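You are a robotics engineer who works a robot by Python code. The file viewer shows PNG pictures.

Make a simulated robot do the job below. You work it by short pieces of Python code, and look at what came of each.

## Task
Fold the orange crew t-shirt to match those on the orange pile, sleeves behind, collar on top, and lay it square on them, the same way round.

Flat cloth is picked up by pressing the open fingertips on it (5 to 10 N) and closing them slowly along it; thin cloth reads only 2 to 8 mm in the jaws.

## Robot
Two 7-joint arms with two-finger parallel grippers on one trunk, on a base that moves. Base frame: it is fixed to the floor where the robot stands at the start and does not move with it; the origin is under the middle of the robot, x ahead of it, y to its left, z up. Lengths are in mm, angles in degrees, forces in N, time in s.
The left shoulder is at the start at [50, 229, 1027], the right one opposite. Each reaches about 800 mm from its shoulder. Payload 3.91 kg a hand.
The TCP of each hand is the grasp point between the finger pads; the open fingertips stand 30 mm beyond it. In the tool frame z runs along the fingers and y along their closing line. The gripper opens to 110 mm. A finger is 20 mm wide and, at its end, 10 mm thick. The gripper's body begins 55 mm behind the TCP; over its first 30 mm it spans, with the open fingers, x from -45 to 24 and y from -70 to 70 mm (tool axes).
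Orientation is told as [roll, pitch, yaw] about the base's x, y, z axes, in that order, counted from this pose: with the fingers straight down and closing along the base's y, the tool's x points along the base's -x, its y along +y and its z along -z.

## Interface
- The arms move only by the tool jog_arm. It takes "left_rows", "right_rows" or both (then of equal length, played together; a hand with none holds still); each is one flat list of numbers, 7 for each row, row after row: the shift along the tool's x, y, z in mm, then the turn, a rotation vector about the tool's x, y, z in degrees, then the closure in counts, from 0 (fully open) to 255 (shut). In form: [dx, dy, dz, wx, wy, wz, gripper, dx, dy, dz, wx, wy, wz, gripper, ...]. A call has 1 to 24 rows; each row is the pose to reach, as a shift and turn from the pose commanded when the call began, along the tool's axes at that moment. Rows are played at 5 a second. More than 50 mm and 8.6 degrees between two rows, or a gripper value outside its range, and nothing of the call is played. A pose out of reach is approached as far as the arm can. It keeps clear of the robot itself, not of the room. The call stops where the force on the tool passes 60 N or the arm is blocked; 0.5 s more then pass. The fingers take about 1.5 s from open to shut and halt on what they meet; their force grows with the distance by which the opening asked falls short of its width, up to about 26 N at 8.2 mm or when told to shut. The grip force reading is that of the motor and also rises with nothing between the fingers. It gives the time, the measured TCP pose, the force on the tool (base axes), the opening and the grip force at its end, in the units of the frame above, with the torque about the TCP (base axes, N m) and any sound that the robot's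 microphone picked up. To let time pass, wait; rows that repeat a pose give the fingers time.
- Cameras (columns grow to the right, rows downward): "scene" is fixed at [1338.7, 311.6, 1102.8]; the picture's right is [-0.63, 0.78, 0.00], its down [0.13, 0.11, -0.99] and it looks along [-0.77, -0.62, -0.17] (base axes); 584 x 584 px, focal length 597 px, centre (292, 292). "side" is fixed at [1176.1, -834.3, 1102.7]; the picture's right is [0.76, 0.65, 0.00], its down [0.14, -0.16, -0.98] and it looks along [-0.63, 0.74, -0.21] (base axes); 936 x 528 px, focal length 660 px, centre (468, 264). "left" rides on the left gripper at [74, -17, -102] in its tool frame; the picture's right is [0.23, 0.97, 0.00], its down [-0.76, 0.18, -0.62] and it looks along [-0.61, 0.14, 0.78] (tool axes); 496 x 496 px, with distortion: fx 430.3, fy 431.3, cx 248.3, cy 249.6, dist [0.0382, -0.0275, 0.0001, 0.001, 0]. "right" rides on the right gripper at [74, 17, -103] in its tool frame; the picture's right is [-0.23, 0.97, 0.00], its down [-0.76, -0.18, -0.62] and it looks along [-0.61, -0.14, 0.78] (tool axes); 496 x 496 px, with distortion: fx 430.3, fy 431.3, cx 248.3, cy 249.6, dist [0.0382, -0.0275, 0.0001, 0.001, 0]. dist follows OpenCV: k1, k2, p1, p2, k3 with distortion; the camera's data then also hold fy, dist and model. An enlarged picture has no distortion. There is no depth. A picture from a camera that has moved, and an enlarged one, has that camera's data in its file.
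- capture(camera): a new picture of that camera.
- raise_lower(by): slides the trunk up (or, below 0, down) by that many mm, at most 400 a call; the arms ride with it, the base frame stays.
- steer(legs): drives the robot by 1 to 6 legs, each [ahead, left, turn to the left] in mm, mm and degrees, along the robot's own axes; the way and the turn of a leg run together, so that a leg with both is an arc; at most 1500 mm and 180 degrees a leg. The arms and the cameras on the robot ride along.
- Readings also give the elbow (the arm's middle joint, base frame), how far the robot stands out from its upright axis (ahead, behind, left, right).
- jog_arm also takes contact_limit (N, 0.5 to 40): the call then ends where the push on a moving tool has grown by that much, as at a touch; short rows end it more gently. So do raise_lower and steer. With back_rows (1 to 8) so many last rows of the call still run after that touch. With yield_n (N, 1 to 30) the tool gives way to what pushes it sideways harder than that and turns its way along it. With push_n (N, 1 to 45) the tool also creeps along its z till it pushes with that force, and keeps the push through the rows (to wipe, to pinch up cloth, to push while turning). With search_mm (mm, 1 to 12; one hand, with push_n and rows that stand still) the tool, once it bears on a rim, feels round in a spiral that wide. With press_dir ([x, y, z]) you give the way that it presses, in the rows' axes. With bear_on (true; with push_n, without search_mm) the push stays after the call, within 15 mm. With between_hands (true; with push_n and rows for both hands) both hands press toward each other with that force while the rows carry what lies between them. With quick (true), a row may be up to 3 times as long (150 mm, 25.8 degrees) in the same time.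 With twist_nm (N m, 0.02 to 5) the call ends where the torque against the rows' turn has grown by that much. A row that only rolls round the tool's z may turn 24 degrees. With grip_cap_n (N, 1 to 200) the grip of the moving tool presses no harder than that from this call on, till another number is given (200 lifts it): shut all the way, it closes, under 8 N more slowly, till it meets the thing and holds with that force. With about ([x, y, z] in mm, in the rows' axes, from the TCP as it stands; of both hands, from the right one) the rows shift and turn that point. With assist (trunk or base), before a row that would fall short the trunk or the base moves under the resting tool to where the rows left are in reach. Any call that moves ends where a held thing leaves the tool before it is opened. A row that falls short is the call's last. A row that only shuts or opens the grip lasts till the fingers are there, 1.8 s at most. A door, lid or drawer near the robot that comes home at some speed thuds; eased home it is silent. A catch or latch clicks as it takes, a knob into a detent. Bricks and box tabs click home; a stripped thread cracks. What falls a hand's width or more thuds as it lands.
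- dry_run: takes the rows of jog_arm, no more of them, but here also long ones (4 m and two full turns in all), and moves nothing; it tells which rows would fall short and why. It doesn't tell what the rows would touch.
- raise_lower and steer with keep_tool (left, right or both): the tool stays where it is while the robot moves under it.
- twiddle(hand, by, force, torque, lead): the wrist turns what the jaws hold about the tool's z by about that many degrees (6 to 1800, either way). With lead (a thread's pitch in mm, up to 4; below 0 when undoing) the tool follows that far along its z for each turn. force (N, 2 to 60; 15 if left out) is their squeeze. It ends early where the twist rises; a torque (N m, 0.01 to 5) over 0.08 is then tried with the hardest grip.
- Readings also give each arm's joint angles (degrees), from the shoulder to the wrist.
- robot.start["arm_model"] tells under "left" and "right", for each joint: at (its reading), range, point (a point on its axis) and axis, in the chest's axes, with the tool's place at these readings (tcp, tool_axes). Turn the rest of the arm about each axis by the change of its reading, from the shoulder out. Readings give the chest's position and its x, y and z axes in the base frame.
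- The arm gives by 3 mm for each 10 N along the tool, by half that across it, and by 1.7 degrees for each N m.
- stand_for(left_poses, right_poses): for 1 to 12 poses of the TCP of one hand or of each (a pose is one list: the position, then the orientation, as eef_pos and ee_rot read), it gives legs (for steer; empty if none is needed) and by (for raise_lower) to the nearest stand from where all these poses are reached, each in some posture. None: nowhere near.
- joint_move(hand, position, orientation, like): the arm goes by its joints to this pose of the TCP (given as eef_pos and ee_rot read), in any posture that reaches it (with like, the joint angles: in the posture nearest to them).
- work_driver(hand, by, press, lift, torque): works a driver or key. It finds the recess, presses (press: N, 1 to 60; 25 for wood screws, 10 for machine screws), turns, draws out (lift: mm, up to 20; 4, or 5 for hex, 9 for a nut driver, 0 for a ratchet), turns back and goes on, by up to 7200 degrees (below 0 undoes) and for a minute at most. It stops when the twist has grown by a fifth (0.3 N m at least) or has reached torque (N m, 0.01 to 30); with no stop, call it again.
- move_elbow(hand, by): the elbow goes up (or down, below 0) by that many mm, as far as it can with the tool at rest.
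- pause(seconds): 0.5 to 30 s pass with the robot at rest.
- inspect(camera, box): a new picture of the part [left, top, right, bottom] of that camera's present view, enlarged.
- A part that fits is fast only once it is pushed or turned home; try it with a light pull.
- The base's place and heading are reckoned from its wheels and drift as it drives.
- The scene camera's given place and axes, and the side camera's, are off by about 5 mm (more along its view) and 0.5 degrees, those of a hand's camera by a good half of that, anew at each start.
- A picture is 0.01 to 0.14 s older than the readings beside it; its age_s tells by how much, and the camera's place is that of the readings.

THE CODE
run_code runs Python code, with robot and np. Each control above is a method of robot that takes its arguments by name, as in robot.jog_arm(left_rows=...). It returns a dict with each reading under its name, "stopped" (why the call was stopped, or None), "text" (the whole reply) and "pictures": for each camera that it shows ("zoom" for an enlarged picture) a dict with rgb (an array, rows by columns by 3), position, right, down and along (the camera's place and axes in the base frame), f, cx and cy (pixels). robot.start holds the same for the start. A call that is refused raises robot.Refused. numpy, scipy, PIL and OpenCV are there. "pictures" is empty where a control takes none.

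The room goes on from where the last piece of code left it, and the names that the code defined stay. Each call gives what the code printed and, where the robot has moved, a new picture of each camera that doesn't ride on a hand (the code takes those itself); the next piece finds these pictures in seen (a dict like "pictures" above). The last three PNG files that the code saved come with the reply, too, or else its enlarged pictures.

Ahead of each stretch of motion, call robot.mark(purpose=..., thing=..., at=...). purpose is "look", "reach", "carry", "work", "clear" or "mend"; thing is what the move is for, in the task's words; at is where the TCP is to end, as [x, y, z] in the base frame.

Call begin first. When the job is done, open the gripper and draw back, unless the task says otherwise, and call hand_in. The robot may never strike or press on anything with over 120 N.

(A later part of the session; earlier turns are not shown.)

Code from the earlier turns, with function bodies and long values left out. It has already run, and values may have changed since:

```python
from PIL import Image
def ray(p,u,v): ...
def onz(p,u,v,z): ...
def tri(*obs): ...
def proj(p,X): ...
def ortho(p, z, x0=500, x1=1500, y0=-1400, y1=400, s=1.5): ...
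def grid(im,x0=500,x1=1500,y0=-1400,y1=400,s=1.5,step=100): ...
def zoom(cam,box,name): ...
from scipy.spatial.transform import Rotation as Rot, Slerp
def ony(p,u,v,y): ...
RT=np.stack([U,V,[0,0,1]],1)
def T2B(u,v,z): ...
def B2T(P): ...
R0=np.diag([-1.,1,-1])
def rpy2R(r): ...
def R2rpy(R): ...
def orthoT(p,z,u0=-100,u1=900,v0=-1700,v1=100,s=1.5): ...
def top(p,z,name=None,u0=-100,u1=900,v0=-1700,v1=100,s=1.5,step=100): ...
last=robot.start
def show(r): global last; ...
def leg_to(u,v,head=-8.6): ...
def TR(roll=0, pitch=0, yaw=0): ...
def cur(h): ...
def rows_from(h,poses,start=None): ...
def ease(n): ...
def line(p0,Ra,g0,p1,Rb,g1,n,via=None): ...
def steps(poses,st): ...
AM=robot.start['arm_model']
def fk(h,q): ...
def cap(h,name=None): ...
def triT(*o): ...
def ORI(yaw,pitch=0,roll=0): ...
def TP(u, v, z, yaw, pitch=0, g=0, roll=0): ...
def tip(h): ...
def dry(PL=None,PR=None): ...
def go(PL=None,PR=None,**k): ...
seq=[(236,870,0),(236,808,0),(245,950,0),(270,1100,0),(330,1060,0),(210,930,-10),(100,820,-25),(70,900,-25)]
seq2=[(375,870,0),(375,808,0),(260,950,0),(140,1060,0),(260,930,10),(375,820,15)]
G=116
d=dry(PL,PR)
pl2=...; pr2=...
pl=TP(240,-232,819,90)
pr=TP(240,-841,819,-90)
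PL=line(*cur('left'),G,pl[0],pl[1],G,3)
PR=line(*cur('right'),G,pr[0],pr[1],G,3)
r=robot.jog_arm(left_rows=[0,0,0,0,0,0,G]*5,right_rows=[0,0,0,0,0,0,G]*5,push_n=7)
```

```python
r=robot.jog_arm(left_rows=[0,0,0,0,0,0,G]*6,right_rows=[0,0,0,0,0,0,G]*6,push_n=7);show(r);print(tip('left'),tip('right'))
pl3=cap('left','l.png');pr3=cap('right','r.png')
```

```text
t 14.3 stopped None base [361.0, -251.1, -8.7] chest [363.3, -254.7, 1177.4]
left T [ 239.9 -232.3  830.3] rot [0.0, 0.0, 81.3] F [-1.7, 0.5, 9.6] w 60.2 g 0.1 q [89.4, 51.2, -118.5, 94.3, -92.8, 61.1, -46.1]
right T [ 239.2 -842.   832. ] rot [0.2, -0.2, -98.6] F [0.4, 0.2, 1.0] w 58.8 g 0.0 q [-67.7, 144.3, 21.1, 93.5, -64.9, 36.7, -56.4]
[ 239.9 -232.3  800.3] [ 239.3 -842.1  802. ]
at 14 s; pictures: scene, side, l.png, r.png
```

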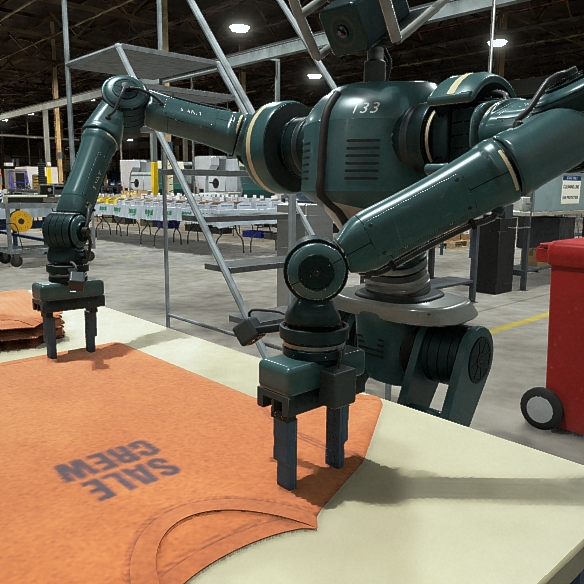

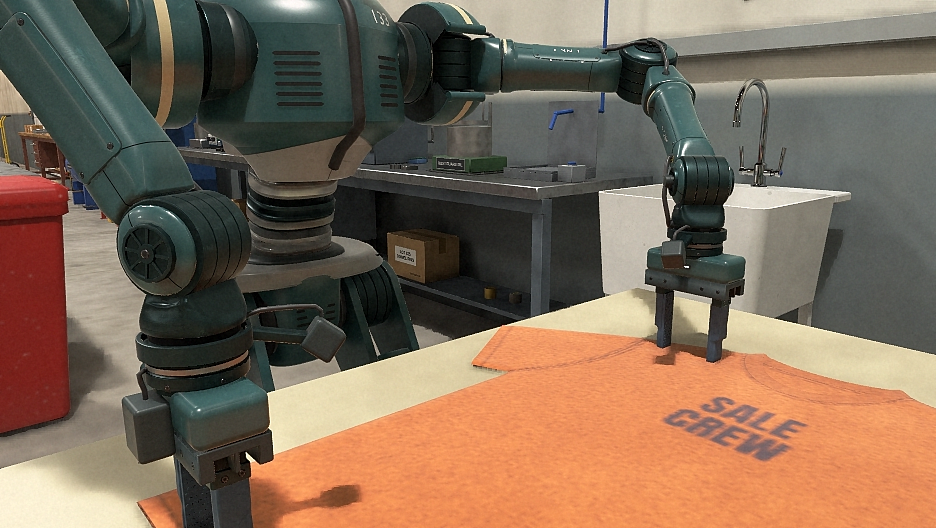

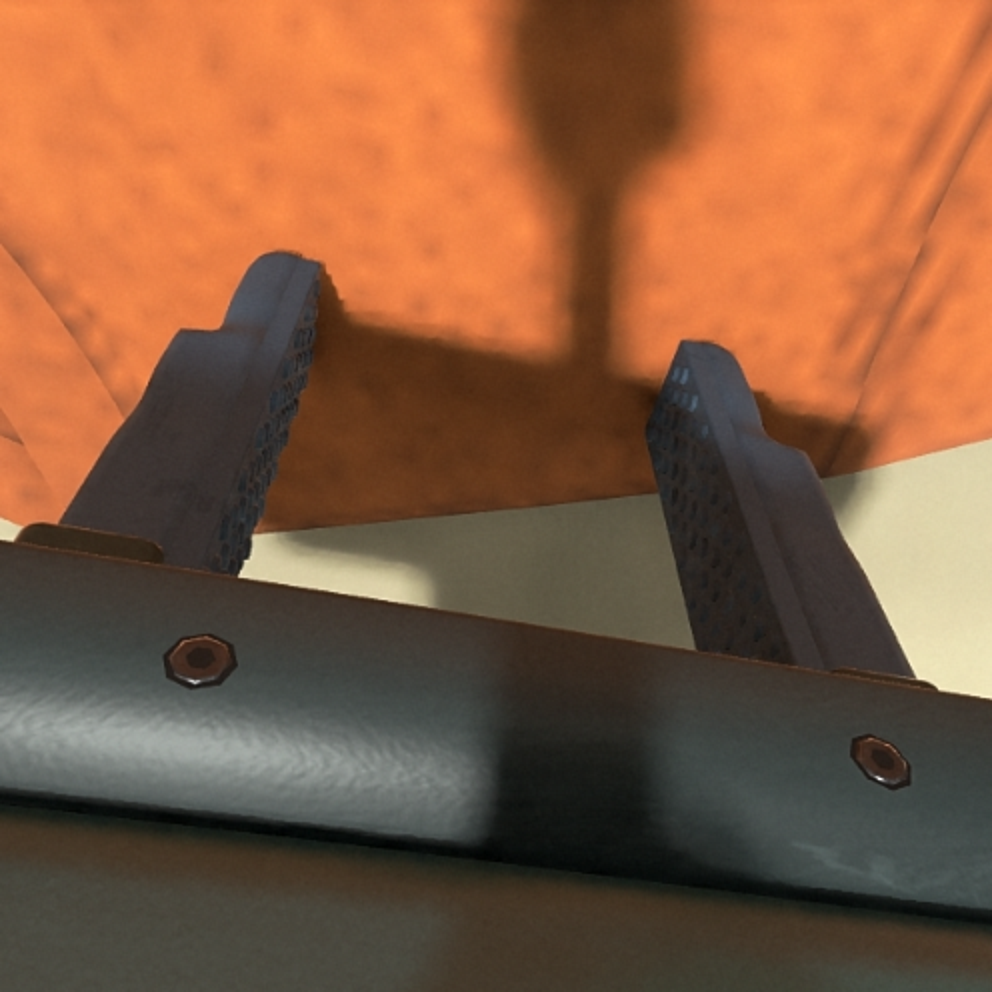

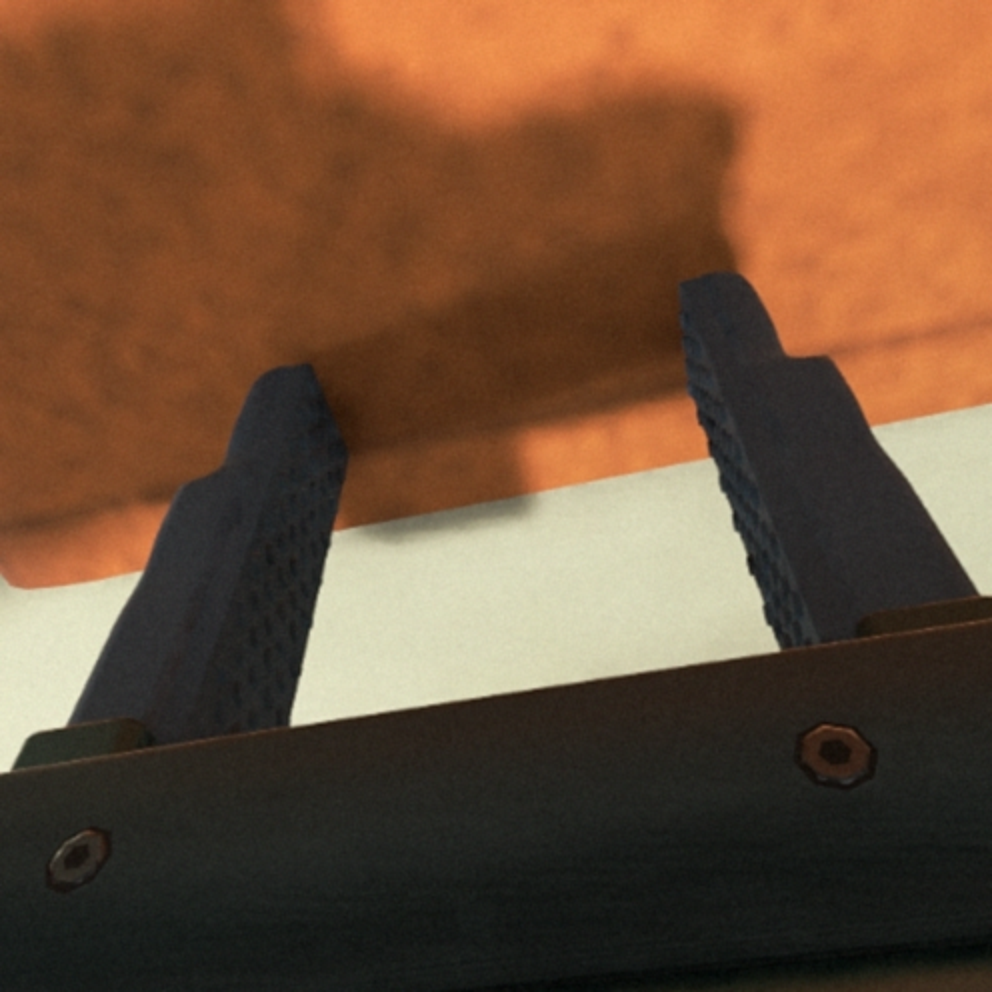

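```python
robot.mark(purpose='work',thing='orange crew t-shirt, pinch the near fold line',at=[float(x) for x in last['left_eef_pos']])
def closerows(g0,n0=4,n=12,n1=2):
    gs=[g0]*n0+[round(g0+(255-g0)*(i+1)/n) for i in range(n)]+[255]*n1
    return [x for g in gs for x in [0,0,0,0,0,0,g]]
r=robot.jog_arm(left_rows=closerows(G),right_rows=closerows(G),push_n=7);show(r);print(tip('left'),tip('right'))
pl3=cap('left','l.png');pr3=cap('right','r.png')
```

```text
t 14.8 stopped None base [361.0, -251.1, -8.7] chest [363.5, -254.6, 1177.2]
left T [ 239.9 -232.3  830.4] rot [0.0, 0.0, 81.3] F [-1.7, 0.7, 7.3] w 60.2 g 0.0 q [89.4, 51.2, -118.5, 94.4, -92.8, 61.2, -46.1]
right T [ 238.2 -842.3  831.5] rot [0.2, -0.2, -98.6] F [0.8, 0.5, 1.7] w 58.8 g 0.1 q [-67.6, 144.2, 20.9, 93.7, -65.0, 36.6, -56.3]
[ 239.9 -232.3  800.4] [ 238.3 -842.5  801.5]
at 15 s; pictures: scene, side, l.png, r.png
```

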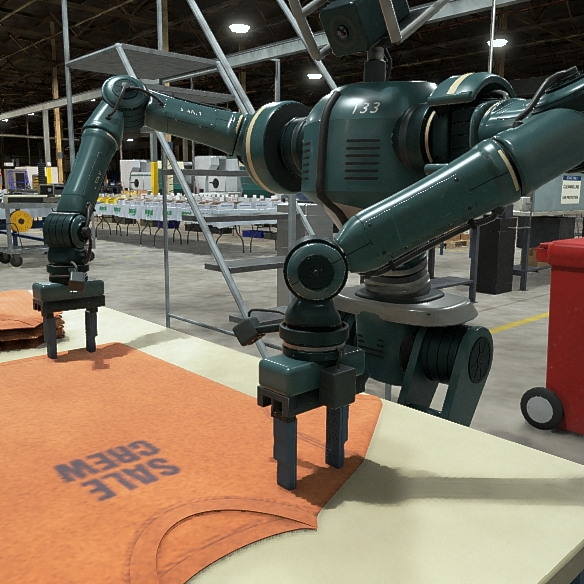

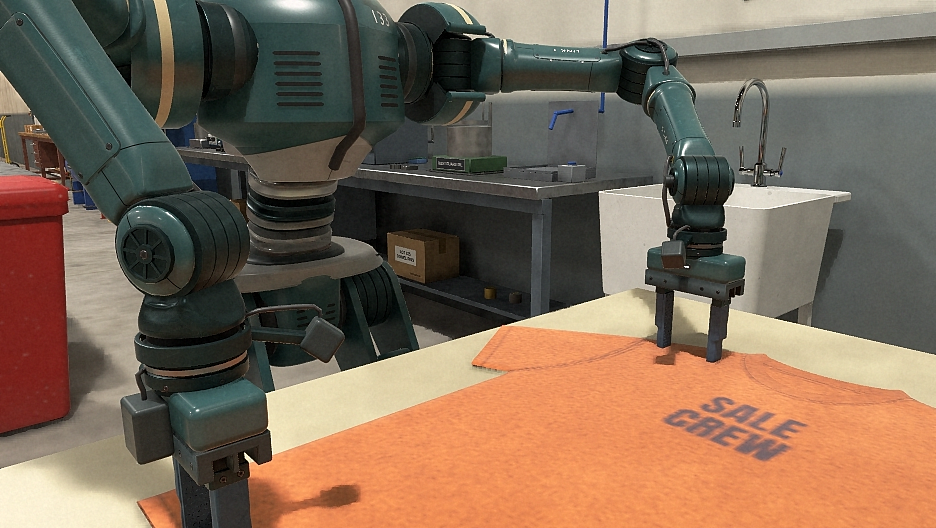

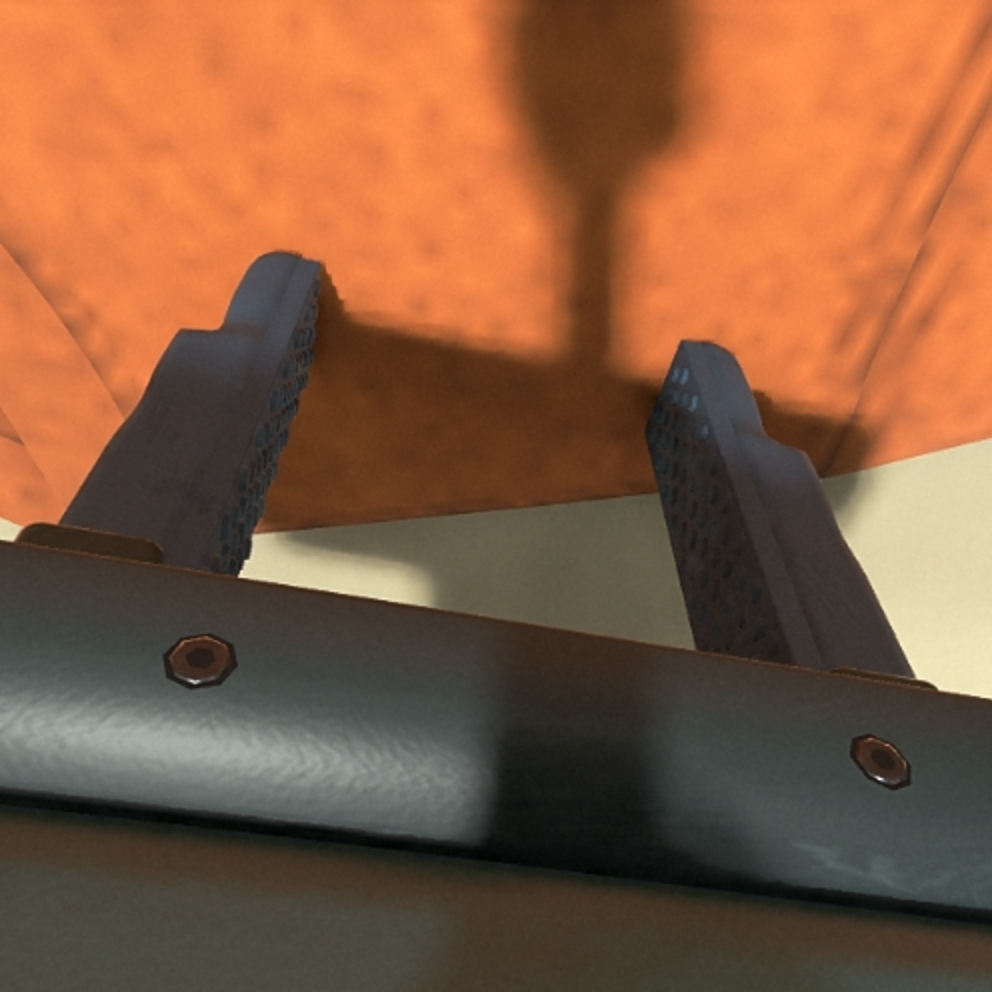

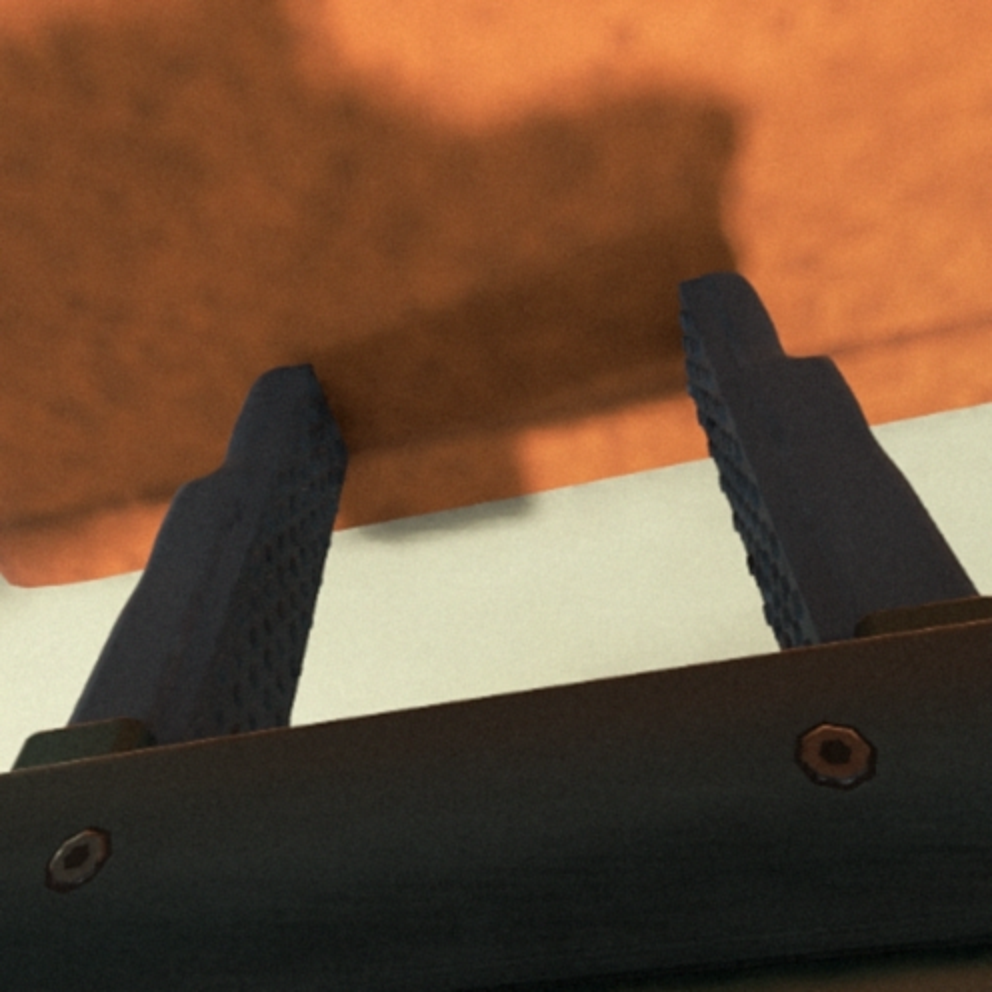

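```python
print(r['text'])
print(robot.dry_run(right_rows=[0,0,4,0,0,0,G])['text'])
```

```text
time_s: 14.8
left_eef_pos: [862.5, -35.6, 830.4]
left_ee_rot: [0.0, 0.0, 81.3]
left_force: [-1.7, 0.7, 7.3]
left_ft_torque: [0.08, 0.05, -0.01]
left_gripper_width: 60.2
left_grasp_force: 0.0
left_joint angles: [89.4, 51.2, -118.5, 94.4, -92.8, 61.2, -46.1]
left_elbow: [687.9, 161.1, 1166.0]
right_eef_pos: [769.6, -638.5, 831.5]
right_ee_rot: [0.2, -0.2, -98.6]
right_force: [0.8, 0.5, 1.7]
right_ft_torque: [0.03, 0.02, 0.0]
right_gripper_width: 58.8
right_grasp_force: 0.1
right_joint angles: [-67.6, 144.2, 20.9, 93.7, -65.0, 36.6, -56.3]
right_elbow: [592.8, -699.0, 1257.0]
right hand out of reach, approached as far as the arm can: row 1 (row 1: joint 1, 2 at its end (1 is at the shoulder); short by 0.0 mm and 0.0 degrees)
left joints allow a turn about the tool's z of: [120.0, -220.0]
right joints allow a turn about the tool's z of: [230.0, -110.0]
trunk travel left (down, up): [-397.0, 106.0]
robot x, y, heading: [361.0, -251.1, -8.7]
stands out: [520.0, 300.0, 530.0, 470.0]
chest position: [363.5, -254.6, 1177.2]
chest axes: [[0.9886, -0.1505, 0.0007], [0.1505, 0.9886, 0.0002], [-0.0007, 0.0, 1.0]]
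right hand would fall short: row 1 (row 1: joint 1, 2 at its end (1 is at the shoulder); short by 5.0 mm and 0.0 degrees; another posture of the arm reaches the last pose; with assist the robot looks for a place from which the rows are in reach)
at 15 s; pictures: scene, side
```

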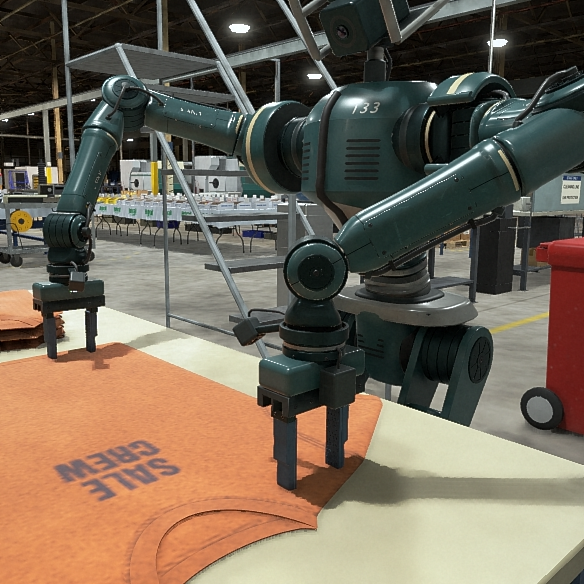

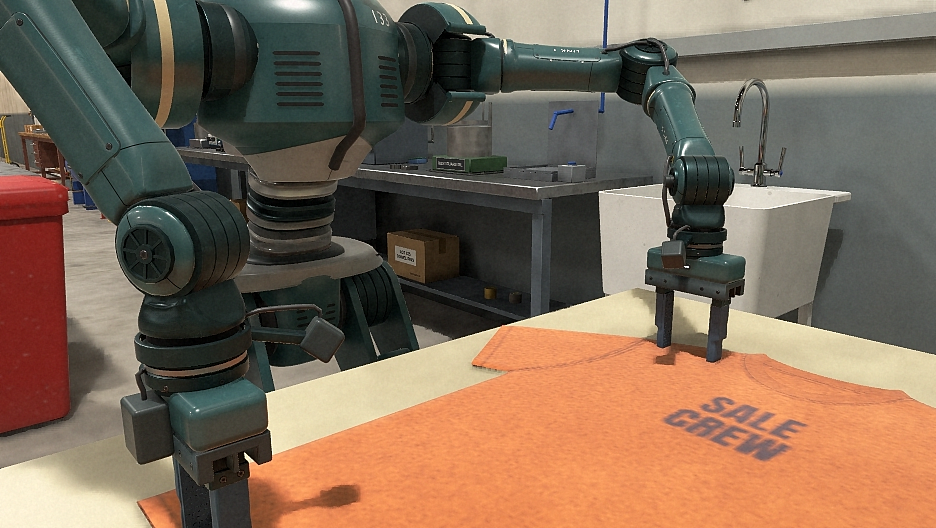

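```python
from scipy.optimize import least_squares
def chestT(r=None):
    r=r or last;return np.array(r['chest position'],float),np.array(r['chest axes']).T
def ik(h,p,R,q0,ch=None,w=0.02):
    c,C=ch or chestT();pc=C.T@(p-c);Rc=C.T@R;rg=np.array(AM[h]['range'])
    def f(q):
        a,B,_=fk(h,q);return np.r_[a-pc,3*np.degrees(Rot.from_matrix(B.T@Rc).as_rotvec()),w*(q-q0)]
    s=least_squares(f,np.clip(q0,rg[:,0]+2.1,rg[:,1]-2.1),bounds=(rg[:,0]+2,rg[:,1]-2));return s.x,np.linalg.norm(s.fun[:6])
c,C=chestT()
pa=TP(238,-841,960,-90)
qa,e=ik('right',pa[0],pa[1],np.array(last['right_joint angles']));print(qa,e)
for sg in ([1,1,-1,1,-1,1,-1],[1,1,1,1,1,1,1],[1,1,-1,1,-1,1,1]):
    q0=np.array([105,58,-115,105,-85,80,-46.])*sg
    qb,e=ik('right',pa[0],pa[1],q0);print(sg,qb,e,'elbow',B2T(c+C@fk('right',qb)[2][3]))
for s in np.linspace(0,1,5):pass
```

```text
[-43.6 138.8  22.3 101.1 -57.6  56.4 -60.8] 0.0036857495708634024
[1, 1, -1, 1, -1, 1, -1] [132.5 -18.8 145.  119.7  91.8  40.4 170. ] 70.86456458899053 elbow [  59.1 -663.9 1366.1]
[1, 1, 1, 1, 1, 1, 1] [ 107.8   59.9 -112.7  101.1  -82.6   81.4  -51.2] 0.0015988970998495832 elbow [   -5.9 -1011.8  1222.2]
[1, 1, -1, 1, -1, 1, 1] [132.5 -18.8 145.  119.7  91.8  40.4 170. ] 70.8645645351148 elbow [  59.1 -663.9 1366.1]
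at 15 s; pictures: none, as the robot has not moved
```

```python
qb,e=ik('right',pa[0],pa[1],np.array([105,58,-115,105,-85,80,-46.]))
for s in np.linspace(0,1,9):
    q=qa+(qb-qa)*s;p,R,pts=fk('right',q);print(round(s,2),B2T(c+C@(p+30*R[:,2])),'elbow',B2T(c+C@pts[3]))
q=qb
for u,z,p in [(240,801,0),(260,1100,0),(330,1050,0),(110,815,-15),(380,801,0),(140,1060,0),(380,815,0)]:
    a=TP(u,-841,z,-90,p);q,e=ik('right',a[0],a[1],q);print(u,z,q,round(e,1))
```

```text
0.0 [ 238. -841.  960.] elbow [   6.5 -951.2 1337. ]
0.12 [ 214.7 -955.8 1002.5] elbow [ -71.2 -992.5 1347.3]
0.25 [  171.2 -1021.6  1003.9] elbow [ -137.1 -1025.4  1321.7]
0.38 [  140.9 -1034.9   972.6] elbow [ -175.4 -1048.3  1271.8]
0.5 [  138.6 -1004.5   933.3] elbow [ -178.7 -1060.7  1215.5]
0.62 [ 158.2 -948.6  908.2] elbow [ -149.6 -1062.4  1171.6]
0.75 [ 185.9 -889.8  905.7] elbow [  -99.5 -1054.   1155.1]
0.88 [ 212.6 -849.2  923.3] elbow [  -45.6 -1036.7  1172.7]
1.0 [ 238. -841.  960.] elbow [   -5.9 -1011.8  1222.2]
240 801 [  89.5   54.  -118.4   93.1  -92.1   61.2  -50.3] 0.0
260 1100 [ 119.    53.9 -105.3   89.2  -73.3   98.7  -55.7] 0.0
330 1050 [ 110.2   44.1 -106.8   72.   -75.6   92.2  -64. ] 0.0
110 815 [  86.6   81.1 -122.2  132.3 -131.    57.5  -25.7] 0.0
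380 801 [ 76.3  30.6 -95.8  44.7 -89.3  72.7 -75.5] 0.1
140 1060 [100.6  73.5 -81.4 120.1 -77.6 104.7 -41.6] 0.0
380 815 [ 76.3  31.8 -92.1  46.8 -92.2  75.3 -74.5] 0.0
at 15 s; pictures: none, as the robot has not moved
```

```python
robot.mark(purpose='mend',thing='right arm at its joint limits over the t-shirt hem',at=[float(x) for x in TP(240,-841,802,-90)[0]])
pa=TP(239,-841,965,-90)
go(PR=line(*cur('right'),G,pa[0],pa[1],G,5))
try:
    r=robot.joint_move(hand='right',position=[float(x) for x in TP(240,-841,955,-90)[0]],orientation=[float(x) for x in R2rpy(pa[1])],like=[float(x) for x in qb]);show(r);print(r['text'])
except robot.Refused as e: print('refused',e)
```

```text
t 16.3 stopped None base [361.0, -251.1, -8.7] chest [363.5, -254.7, 1177.3]
left T [ 240.1 -232.5  830.4] rot [0.0, 0.0, 81.3] F [-1.4, 0.2, 7.5] w 60.2 g 0.1 q [89.4, 51.2, -118.5, 94.4, -92.8, 61.2, -46.1]
right T [ 239.3 -839.9  994.1] rot [0.2, -0.2, -98.7] F [0.0, 0.0, -0.1] w 58.8 g 0.2 q [-45.8, 135.1, 28.1, 101.0, -62.4, 60.7, -57.9]
t 21.8 stopped None base [361.0, -251.1, -8.7] chest [363.4, -254.9, 1175.3]
left T [ 240.2 -232.5  830.4] rot [0.0, 0.0, 81.3] F [-1.3, 0.4, 7.9] w 60.2 g 0.1 q [89.6, 51.3, -118.3, 94.5, -92.8, 61.5, -46.1]
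right T [ 240.3 -841.6  985.2] rot [-0.1, 0.1, -98.4] F [-0.1, 0.1, 0.2] w 58.8 g 0.0 q [104.2, 60.2, -108.5, 100.5, -84.1, 82.8, -51.5]
time_s: 21.8
left_eef_pos: [862.7, -35.8, 830.4]
left_ee_rot: [0.0, 0.0, 81.3]
left_force: [-1.3, 0.4, 7.9]
left_ft_torque: [0.09, 0.1, -0.02]
left_gripper_width: 60.2
left_grasp_force: 0.1
left_joint angles: [89.6, 51.3, -118.3, 94.5, -92.8, 61.5, -46.1]
left_elbow: [687.9, 161.1, 1164.0]
right_eef_pos: [771.7, -638.1, 985.2]
right_ee_rot: [-0.1, 0.1, -98.4]
right_force: [-0.1, 0.1, 0.2]
right_ft_torque: [-0.01, 0.0, 0.01]
right_gripper_width: 58.8
right_grasp_force: 0.0
right_joint angles: [104.2, 60.2, -108.5, 100.5, -84.1, 82.8, -51.5]
right_elbow: [505.1, -769.9, 1211.2]
trunk travel left (down, up): [-397.0, 106.0]
robot x, y, heading: [361.0, -251.1, -8.7]
stands out: [520.0, 300.0, 530.0, 560.0]
chest position: [363.4, -254.9, 1175.3]
chest axes: [[0.9886, -0.1506, 0.0006], [0.1506, 0.9886, 0.0003], [-0.0006, -0.0002, 1.0]]
at 22 s; pictures: scene, side
```

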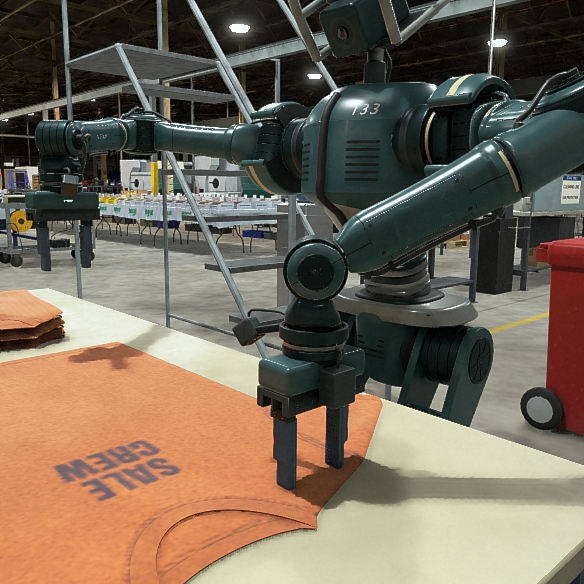

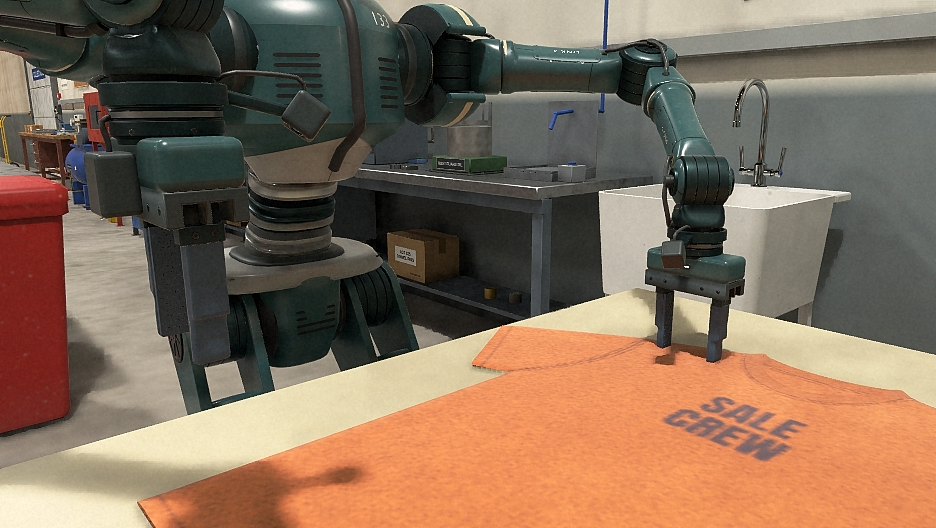

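```python
ZT=800
print('hem corner',B2T(onz(pr2,67,205,803)),'shoulder seam',B2T(onz(pl2,369,154,803)))
robot.mark(purpose='reach',thing='orange crew t-shirt, near fold line at the hem',at=[float(x) for x in TP(238,-843,802,-90)[0]])
pr=TP(238,-843,809,-90)
go(PR=line(*cur('right'),G,pr[0],pr[1],G,6))
r=robot.jog_arm(right_rows=[0,0,0,0,0,0,G]*6,push_n=7);show(r);print(tip('left'),tip('right'))
```

```text
hem corner [ 131.4 -867.9  803. ] shoulder seam [ 174.6 -223.1  803. ]
t 23.4 stopped None base [361.0, -251.1, -8.7] chest [363.4, -254.9, 1174.8]
left T [ 240.1 -232.5  830.5] rot [0.0, 0.0, 81.3] F [-0.9, 0.7, 6.4] w 60.2 g 0.0 q [89.6, 51.4, -118.3, 94.6, -92.8, 61.6, -46.1]
right T [ 237.8 -843.   838.7] rot [0.1, -0.2, -98.9] F [0.2, 0.0, 0.4] w 58.8 g 0.1 q [88.4, 55.8, -114.8, 94.6, -93.5, 64.1, -49.9]
t 24.7 stopped None base [361.0, -251.1, -8.7] chest [362.9, -254.6, 1174.8]
left T [ 240.1 -232.4  830.4] rot [-0.1, 0.0, 81.3] F [-0.5, 0.2, 7.3] w 60.2 g 0.0 q [89.6, 51.3, -118.3, 94.5, -92.7, 61.5, -46.1]
right T [ 238.5 -842.9  831.1] rot [0.1, -0.2, -98.9] F [-0.7, -0.3, 6.6] w 58.8 g 0.1 q [87.3, 55.2, -114.8, 93.6, -93.7, 63.2, -50.1]
[ 240.1 -232.4  800.4] [ 238.6 -843.   801.1]
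at 25 s; pictures: scene, side
```

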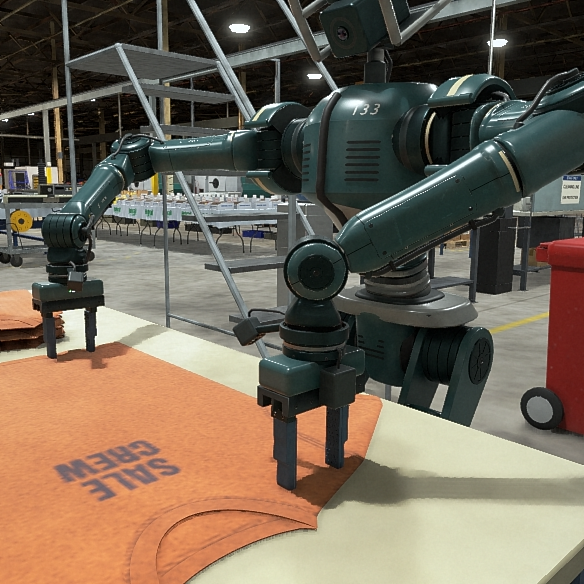

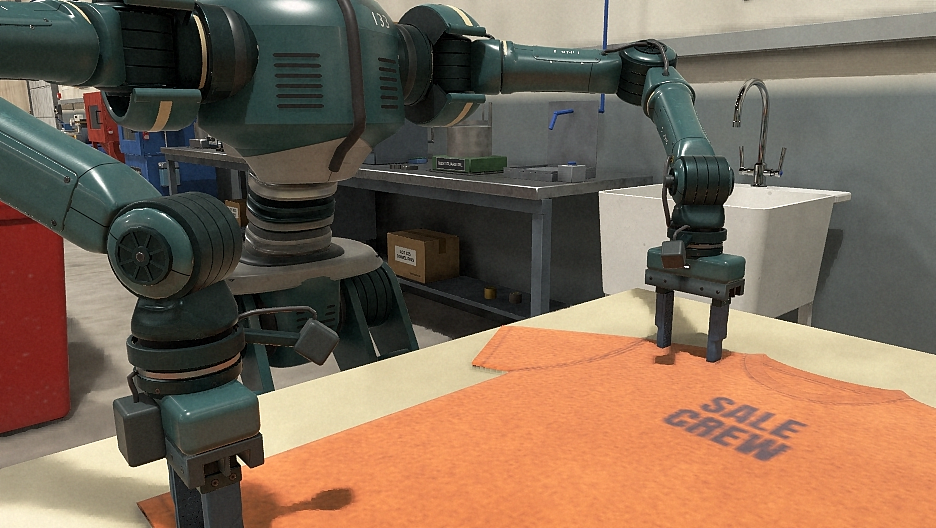

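```python
robot.mark(purpose='work',thing='orange crew t-shirt, pinch the near fold line',at=[float(x) for x in last['left_eef_pos']])
r=robot.jog_arm(left_rows=closerows(G,0,12,2),right_rows=closerows(G,0,12,2),push_n=7);show(r);print(tip('left'),tip('right'))
pl3=cap('left','l.png');pr3=cap('right','r.png')
```

```text
t 34.7 stopped None base [361.0, -251.1, -8.7] chest [362.9, -254.5, 1174.8]
left T [ 240.3 -232.6  830.4] rot [0.0, 0.2, 81.1] F [-1.1, 0.5, 8.6] w 7.1 g 7.2 q [89.3, 51.4, -117.8, 94.4, -92.6, 61.7, -46.5]
right T [ 239.1 -842.2  831.2] rot [0.3, -0.2, -98.9] F [-0.3, 0.8, 6.5] w 6.8 g 4.0 q [87.0, 55.2, -114.4, 93.7, -94.2, 63.2, -49.8]
[ 240.3 -232.7  800.4] [ 239.3 -842.3  801.2]
at 35 s; pictures: scene, side, l.png, r.png
```

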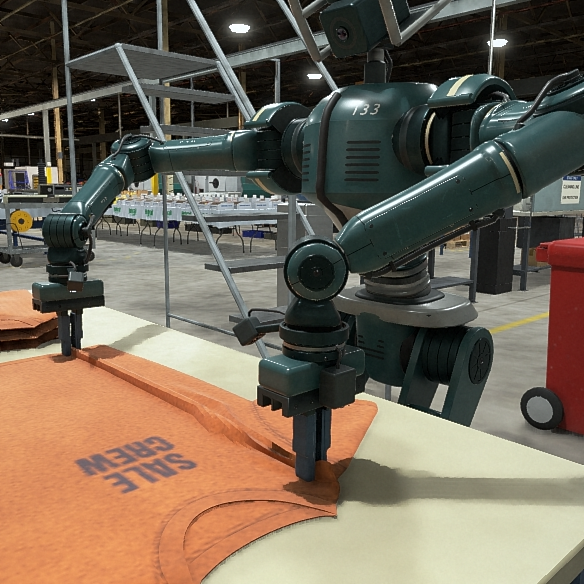

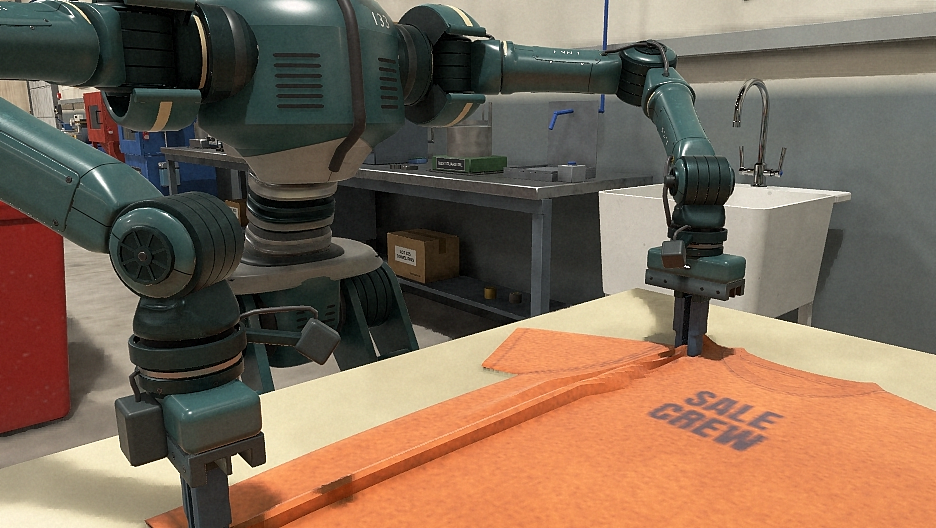

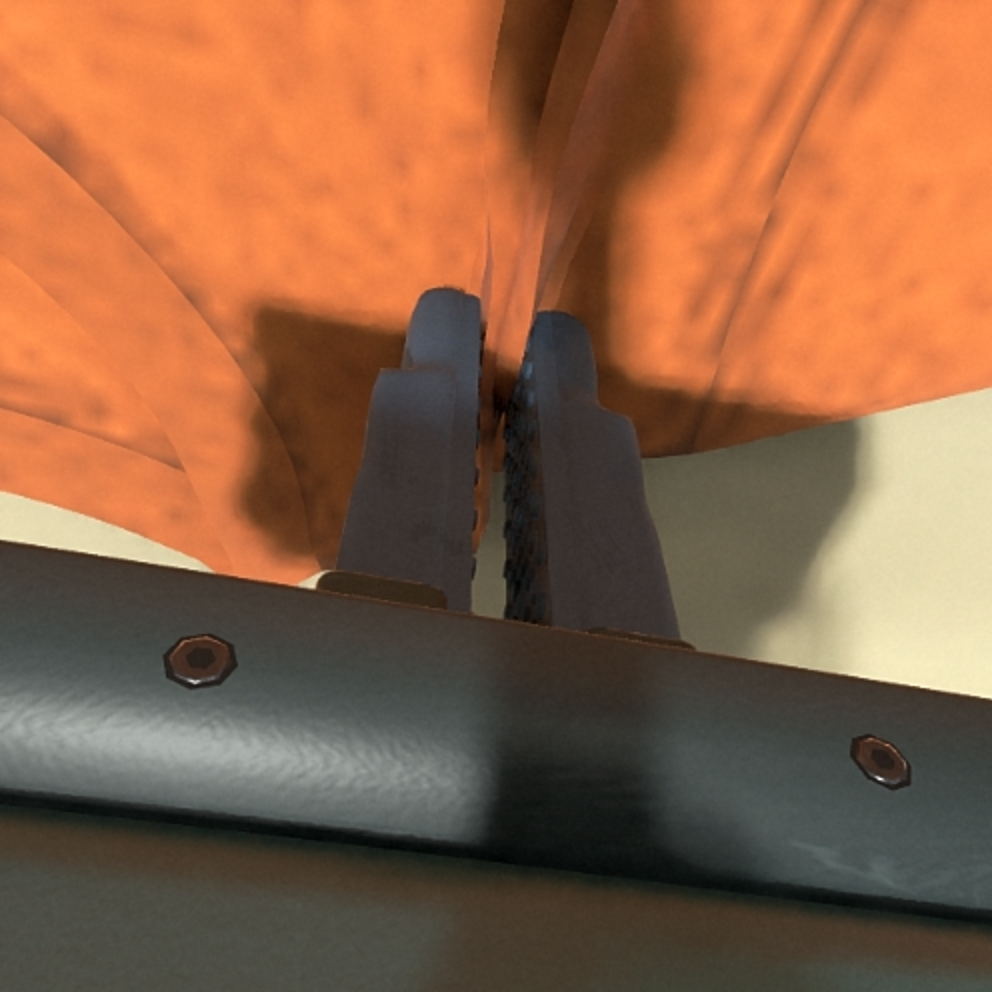

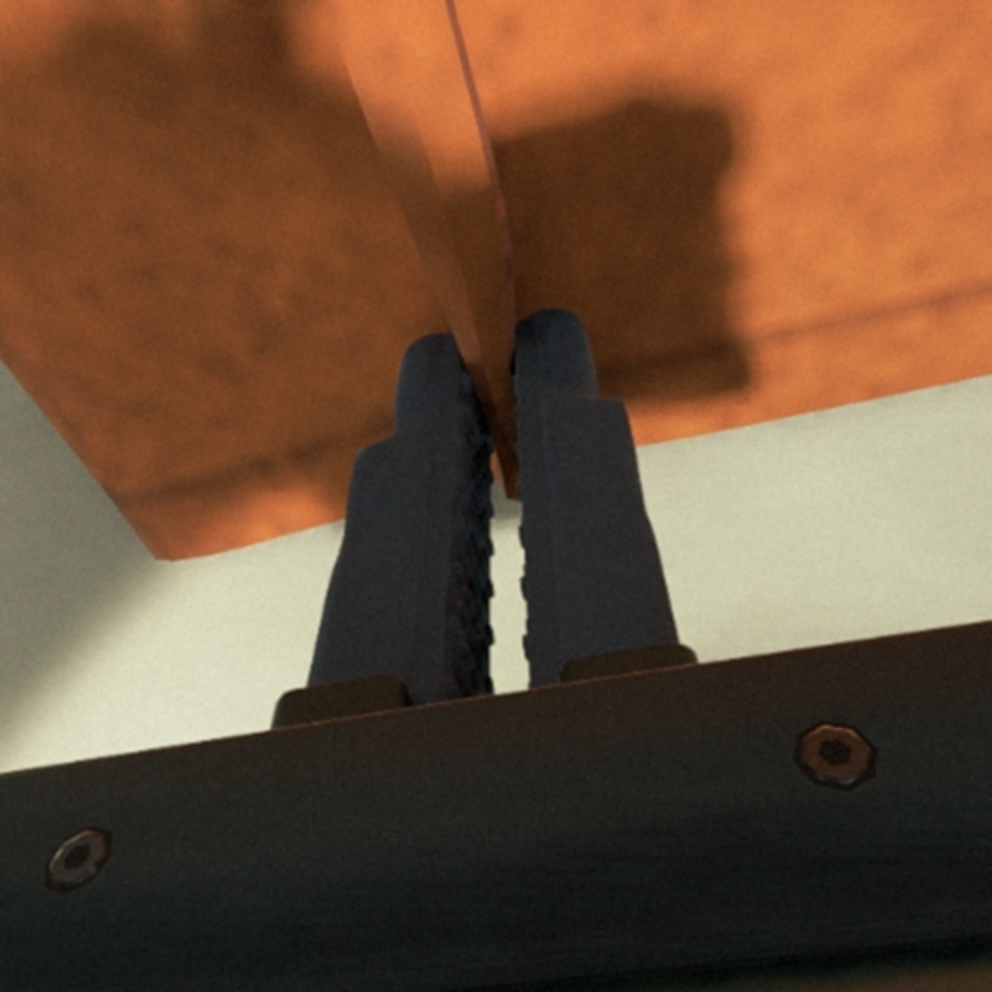

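```python
VL,VR=-231.5,-844
def curve(pts,n):
    # smooth path through (u,z,pitch) points, even in length, eased
    from scipy.interpolate import PchipInterpolator
    pts=np.array(pts,float);d=np.r_[0,np.cumsum(np.linalg.norm(np.diff(pts[:,:2],axis=0),axis=1)+1e-6)]
    return PchipInterpolator(d/d[-1],pts)(ease(n))
def both(path,g=255,vl=None,vr=None):
    gs=g if hasattr(g,'__len__') else [g]*len(path)
    return [TP(p[0],vl or VL,p[1],90,p[2],k) for p,k in zip(path,gs)],[TP(p[0],vr or VR,p[1],-90,p[2],k) for p,k in zip(path,gs)]
robot.mark(purpose='work',thing='orange crew t-shirt, lift the near fold line',at=[float(x) for x in TP(250,VL,930,90)[0]])
PL,PR=both(curve([(240,799,0),(250,930,0)],7))
r=go(PL,PR)
pl3=cap('left','l.png');pr3=cap('right','r.png')
```

```text
t 36.7 stopped None base [361.0, -251.1, -8.7] chest [364.0, -254.7, 1176.1]
left T [ 249.6 -231.3  956.8] rot [0.0, 0.3, 81.7] F [-0.1, -1.6, -0.6] w 6.8 g 6.9 q [102.8, 55.5, -112.3, 99.3, -84.5, 77.2, -47.9]
right T [ 249.6 -844.8  956.4] rot [0.0, 0.2, -98.4] F [0.1, 1.0, -0.4] w 3.7 g 25.8 q [100.2, 59.1, -108.8, 97.8, -86.0, 79.2, -52.8]
at 37 s; pictures: scene, side, l.png, r.png
```

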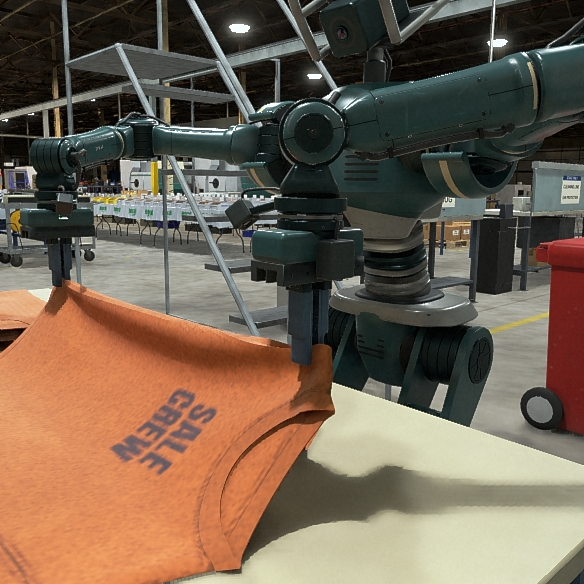

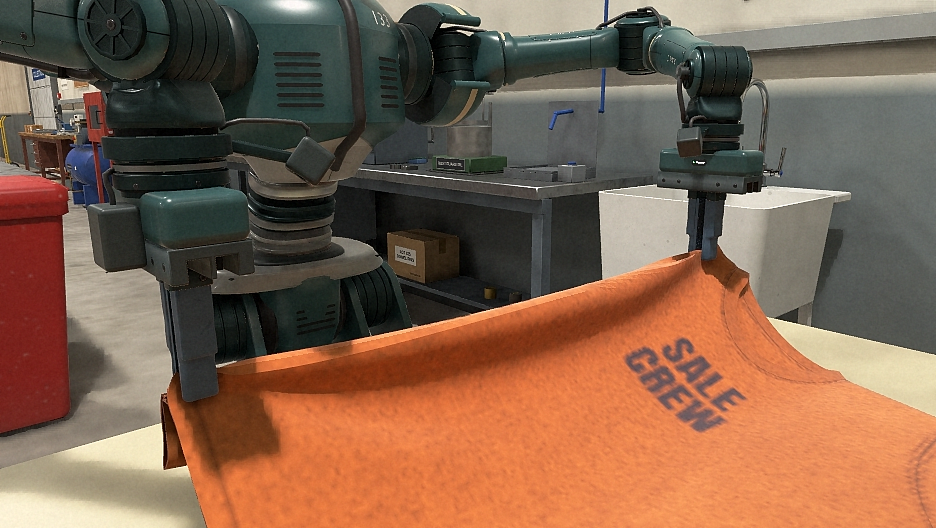

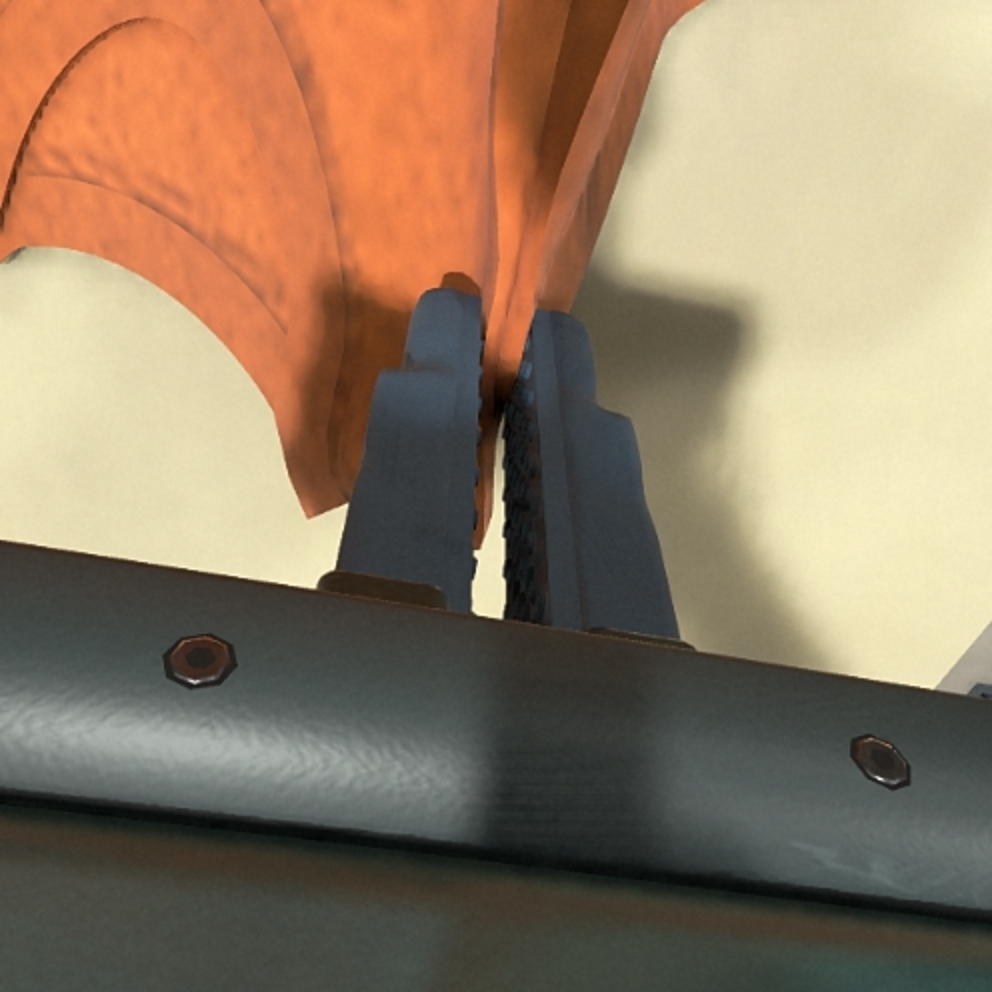

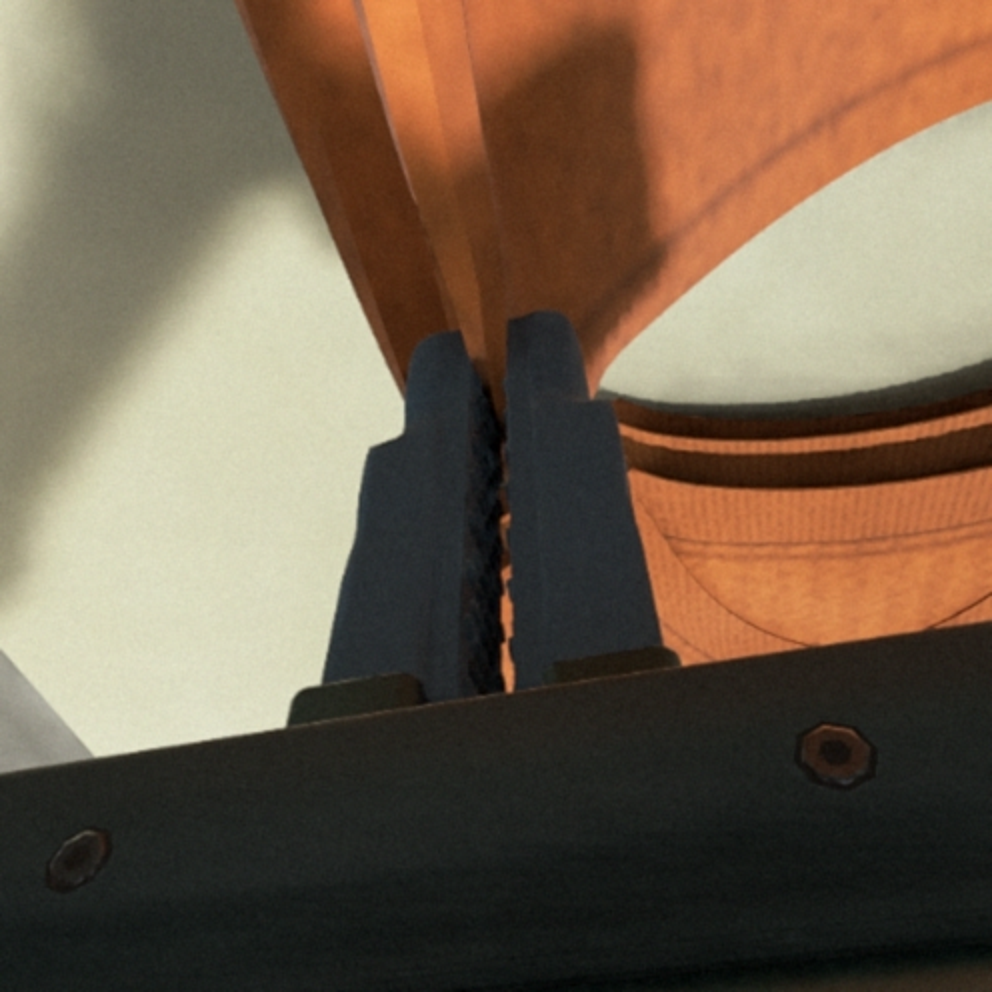

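```python
robot.mark(purpose='work',thing='orange crew t-shirt, lift until the near sleeve hangs free',at=[float(x) for x in TP(265,VL,1065,90)[0]])
PL,PR=both(curve([(250,927,0),(265,1065,0)],7))
r=go(PL,PR)
pl3=cap('left','l.png');pr3=cap('right','r.png')
```

```text
t 39.5 stopped None base [361.0, -251.1, -8.7] chest [363.9, -254.8, 1177.1]
left T [ 264.7 -232.1 1094.2] rot [0.1, -0.4, 81.3] F [0.1, -1.3, -1.2] w 6.8 g 6.5 q [115.3, 52.0, -106.1, 92.1, -74.9, 93.9, -51.6]
right T [ 265.5 -844.  1094.2] rot [-0.3, -0.2, -99.0] F [0.0, 1.0, -0.6] w 3.7 g 25.8 q [111.8, 55.1, -101.4, 90.2, -77.6, 97.0, -55.1]
at 40 s; pictures: scene, side, l.png, r.png
```

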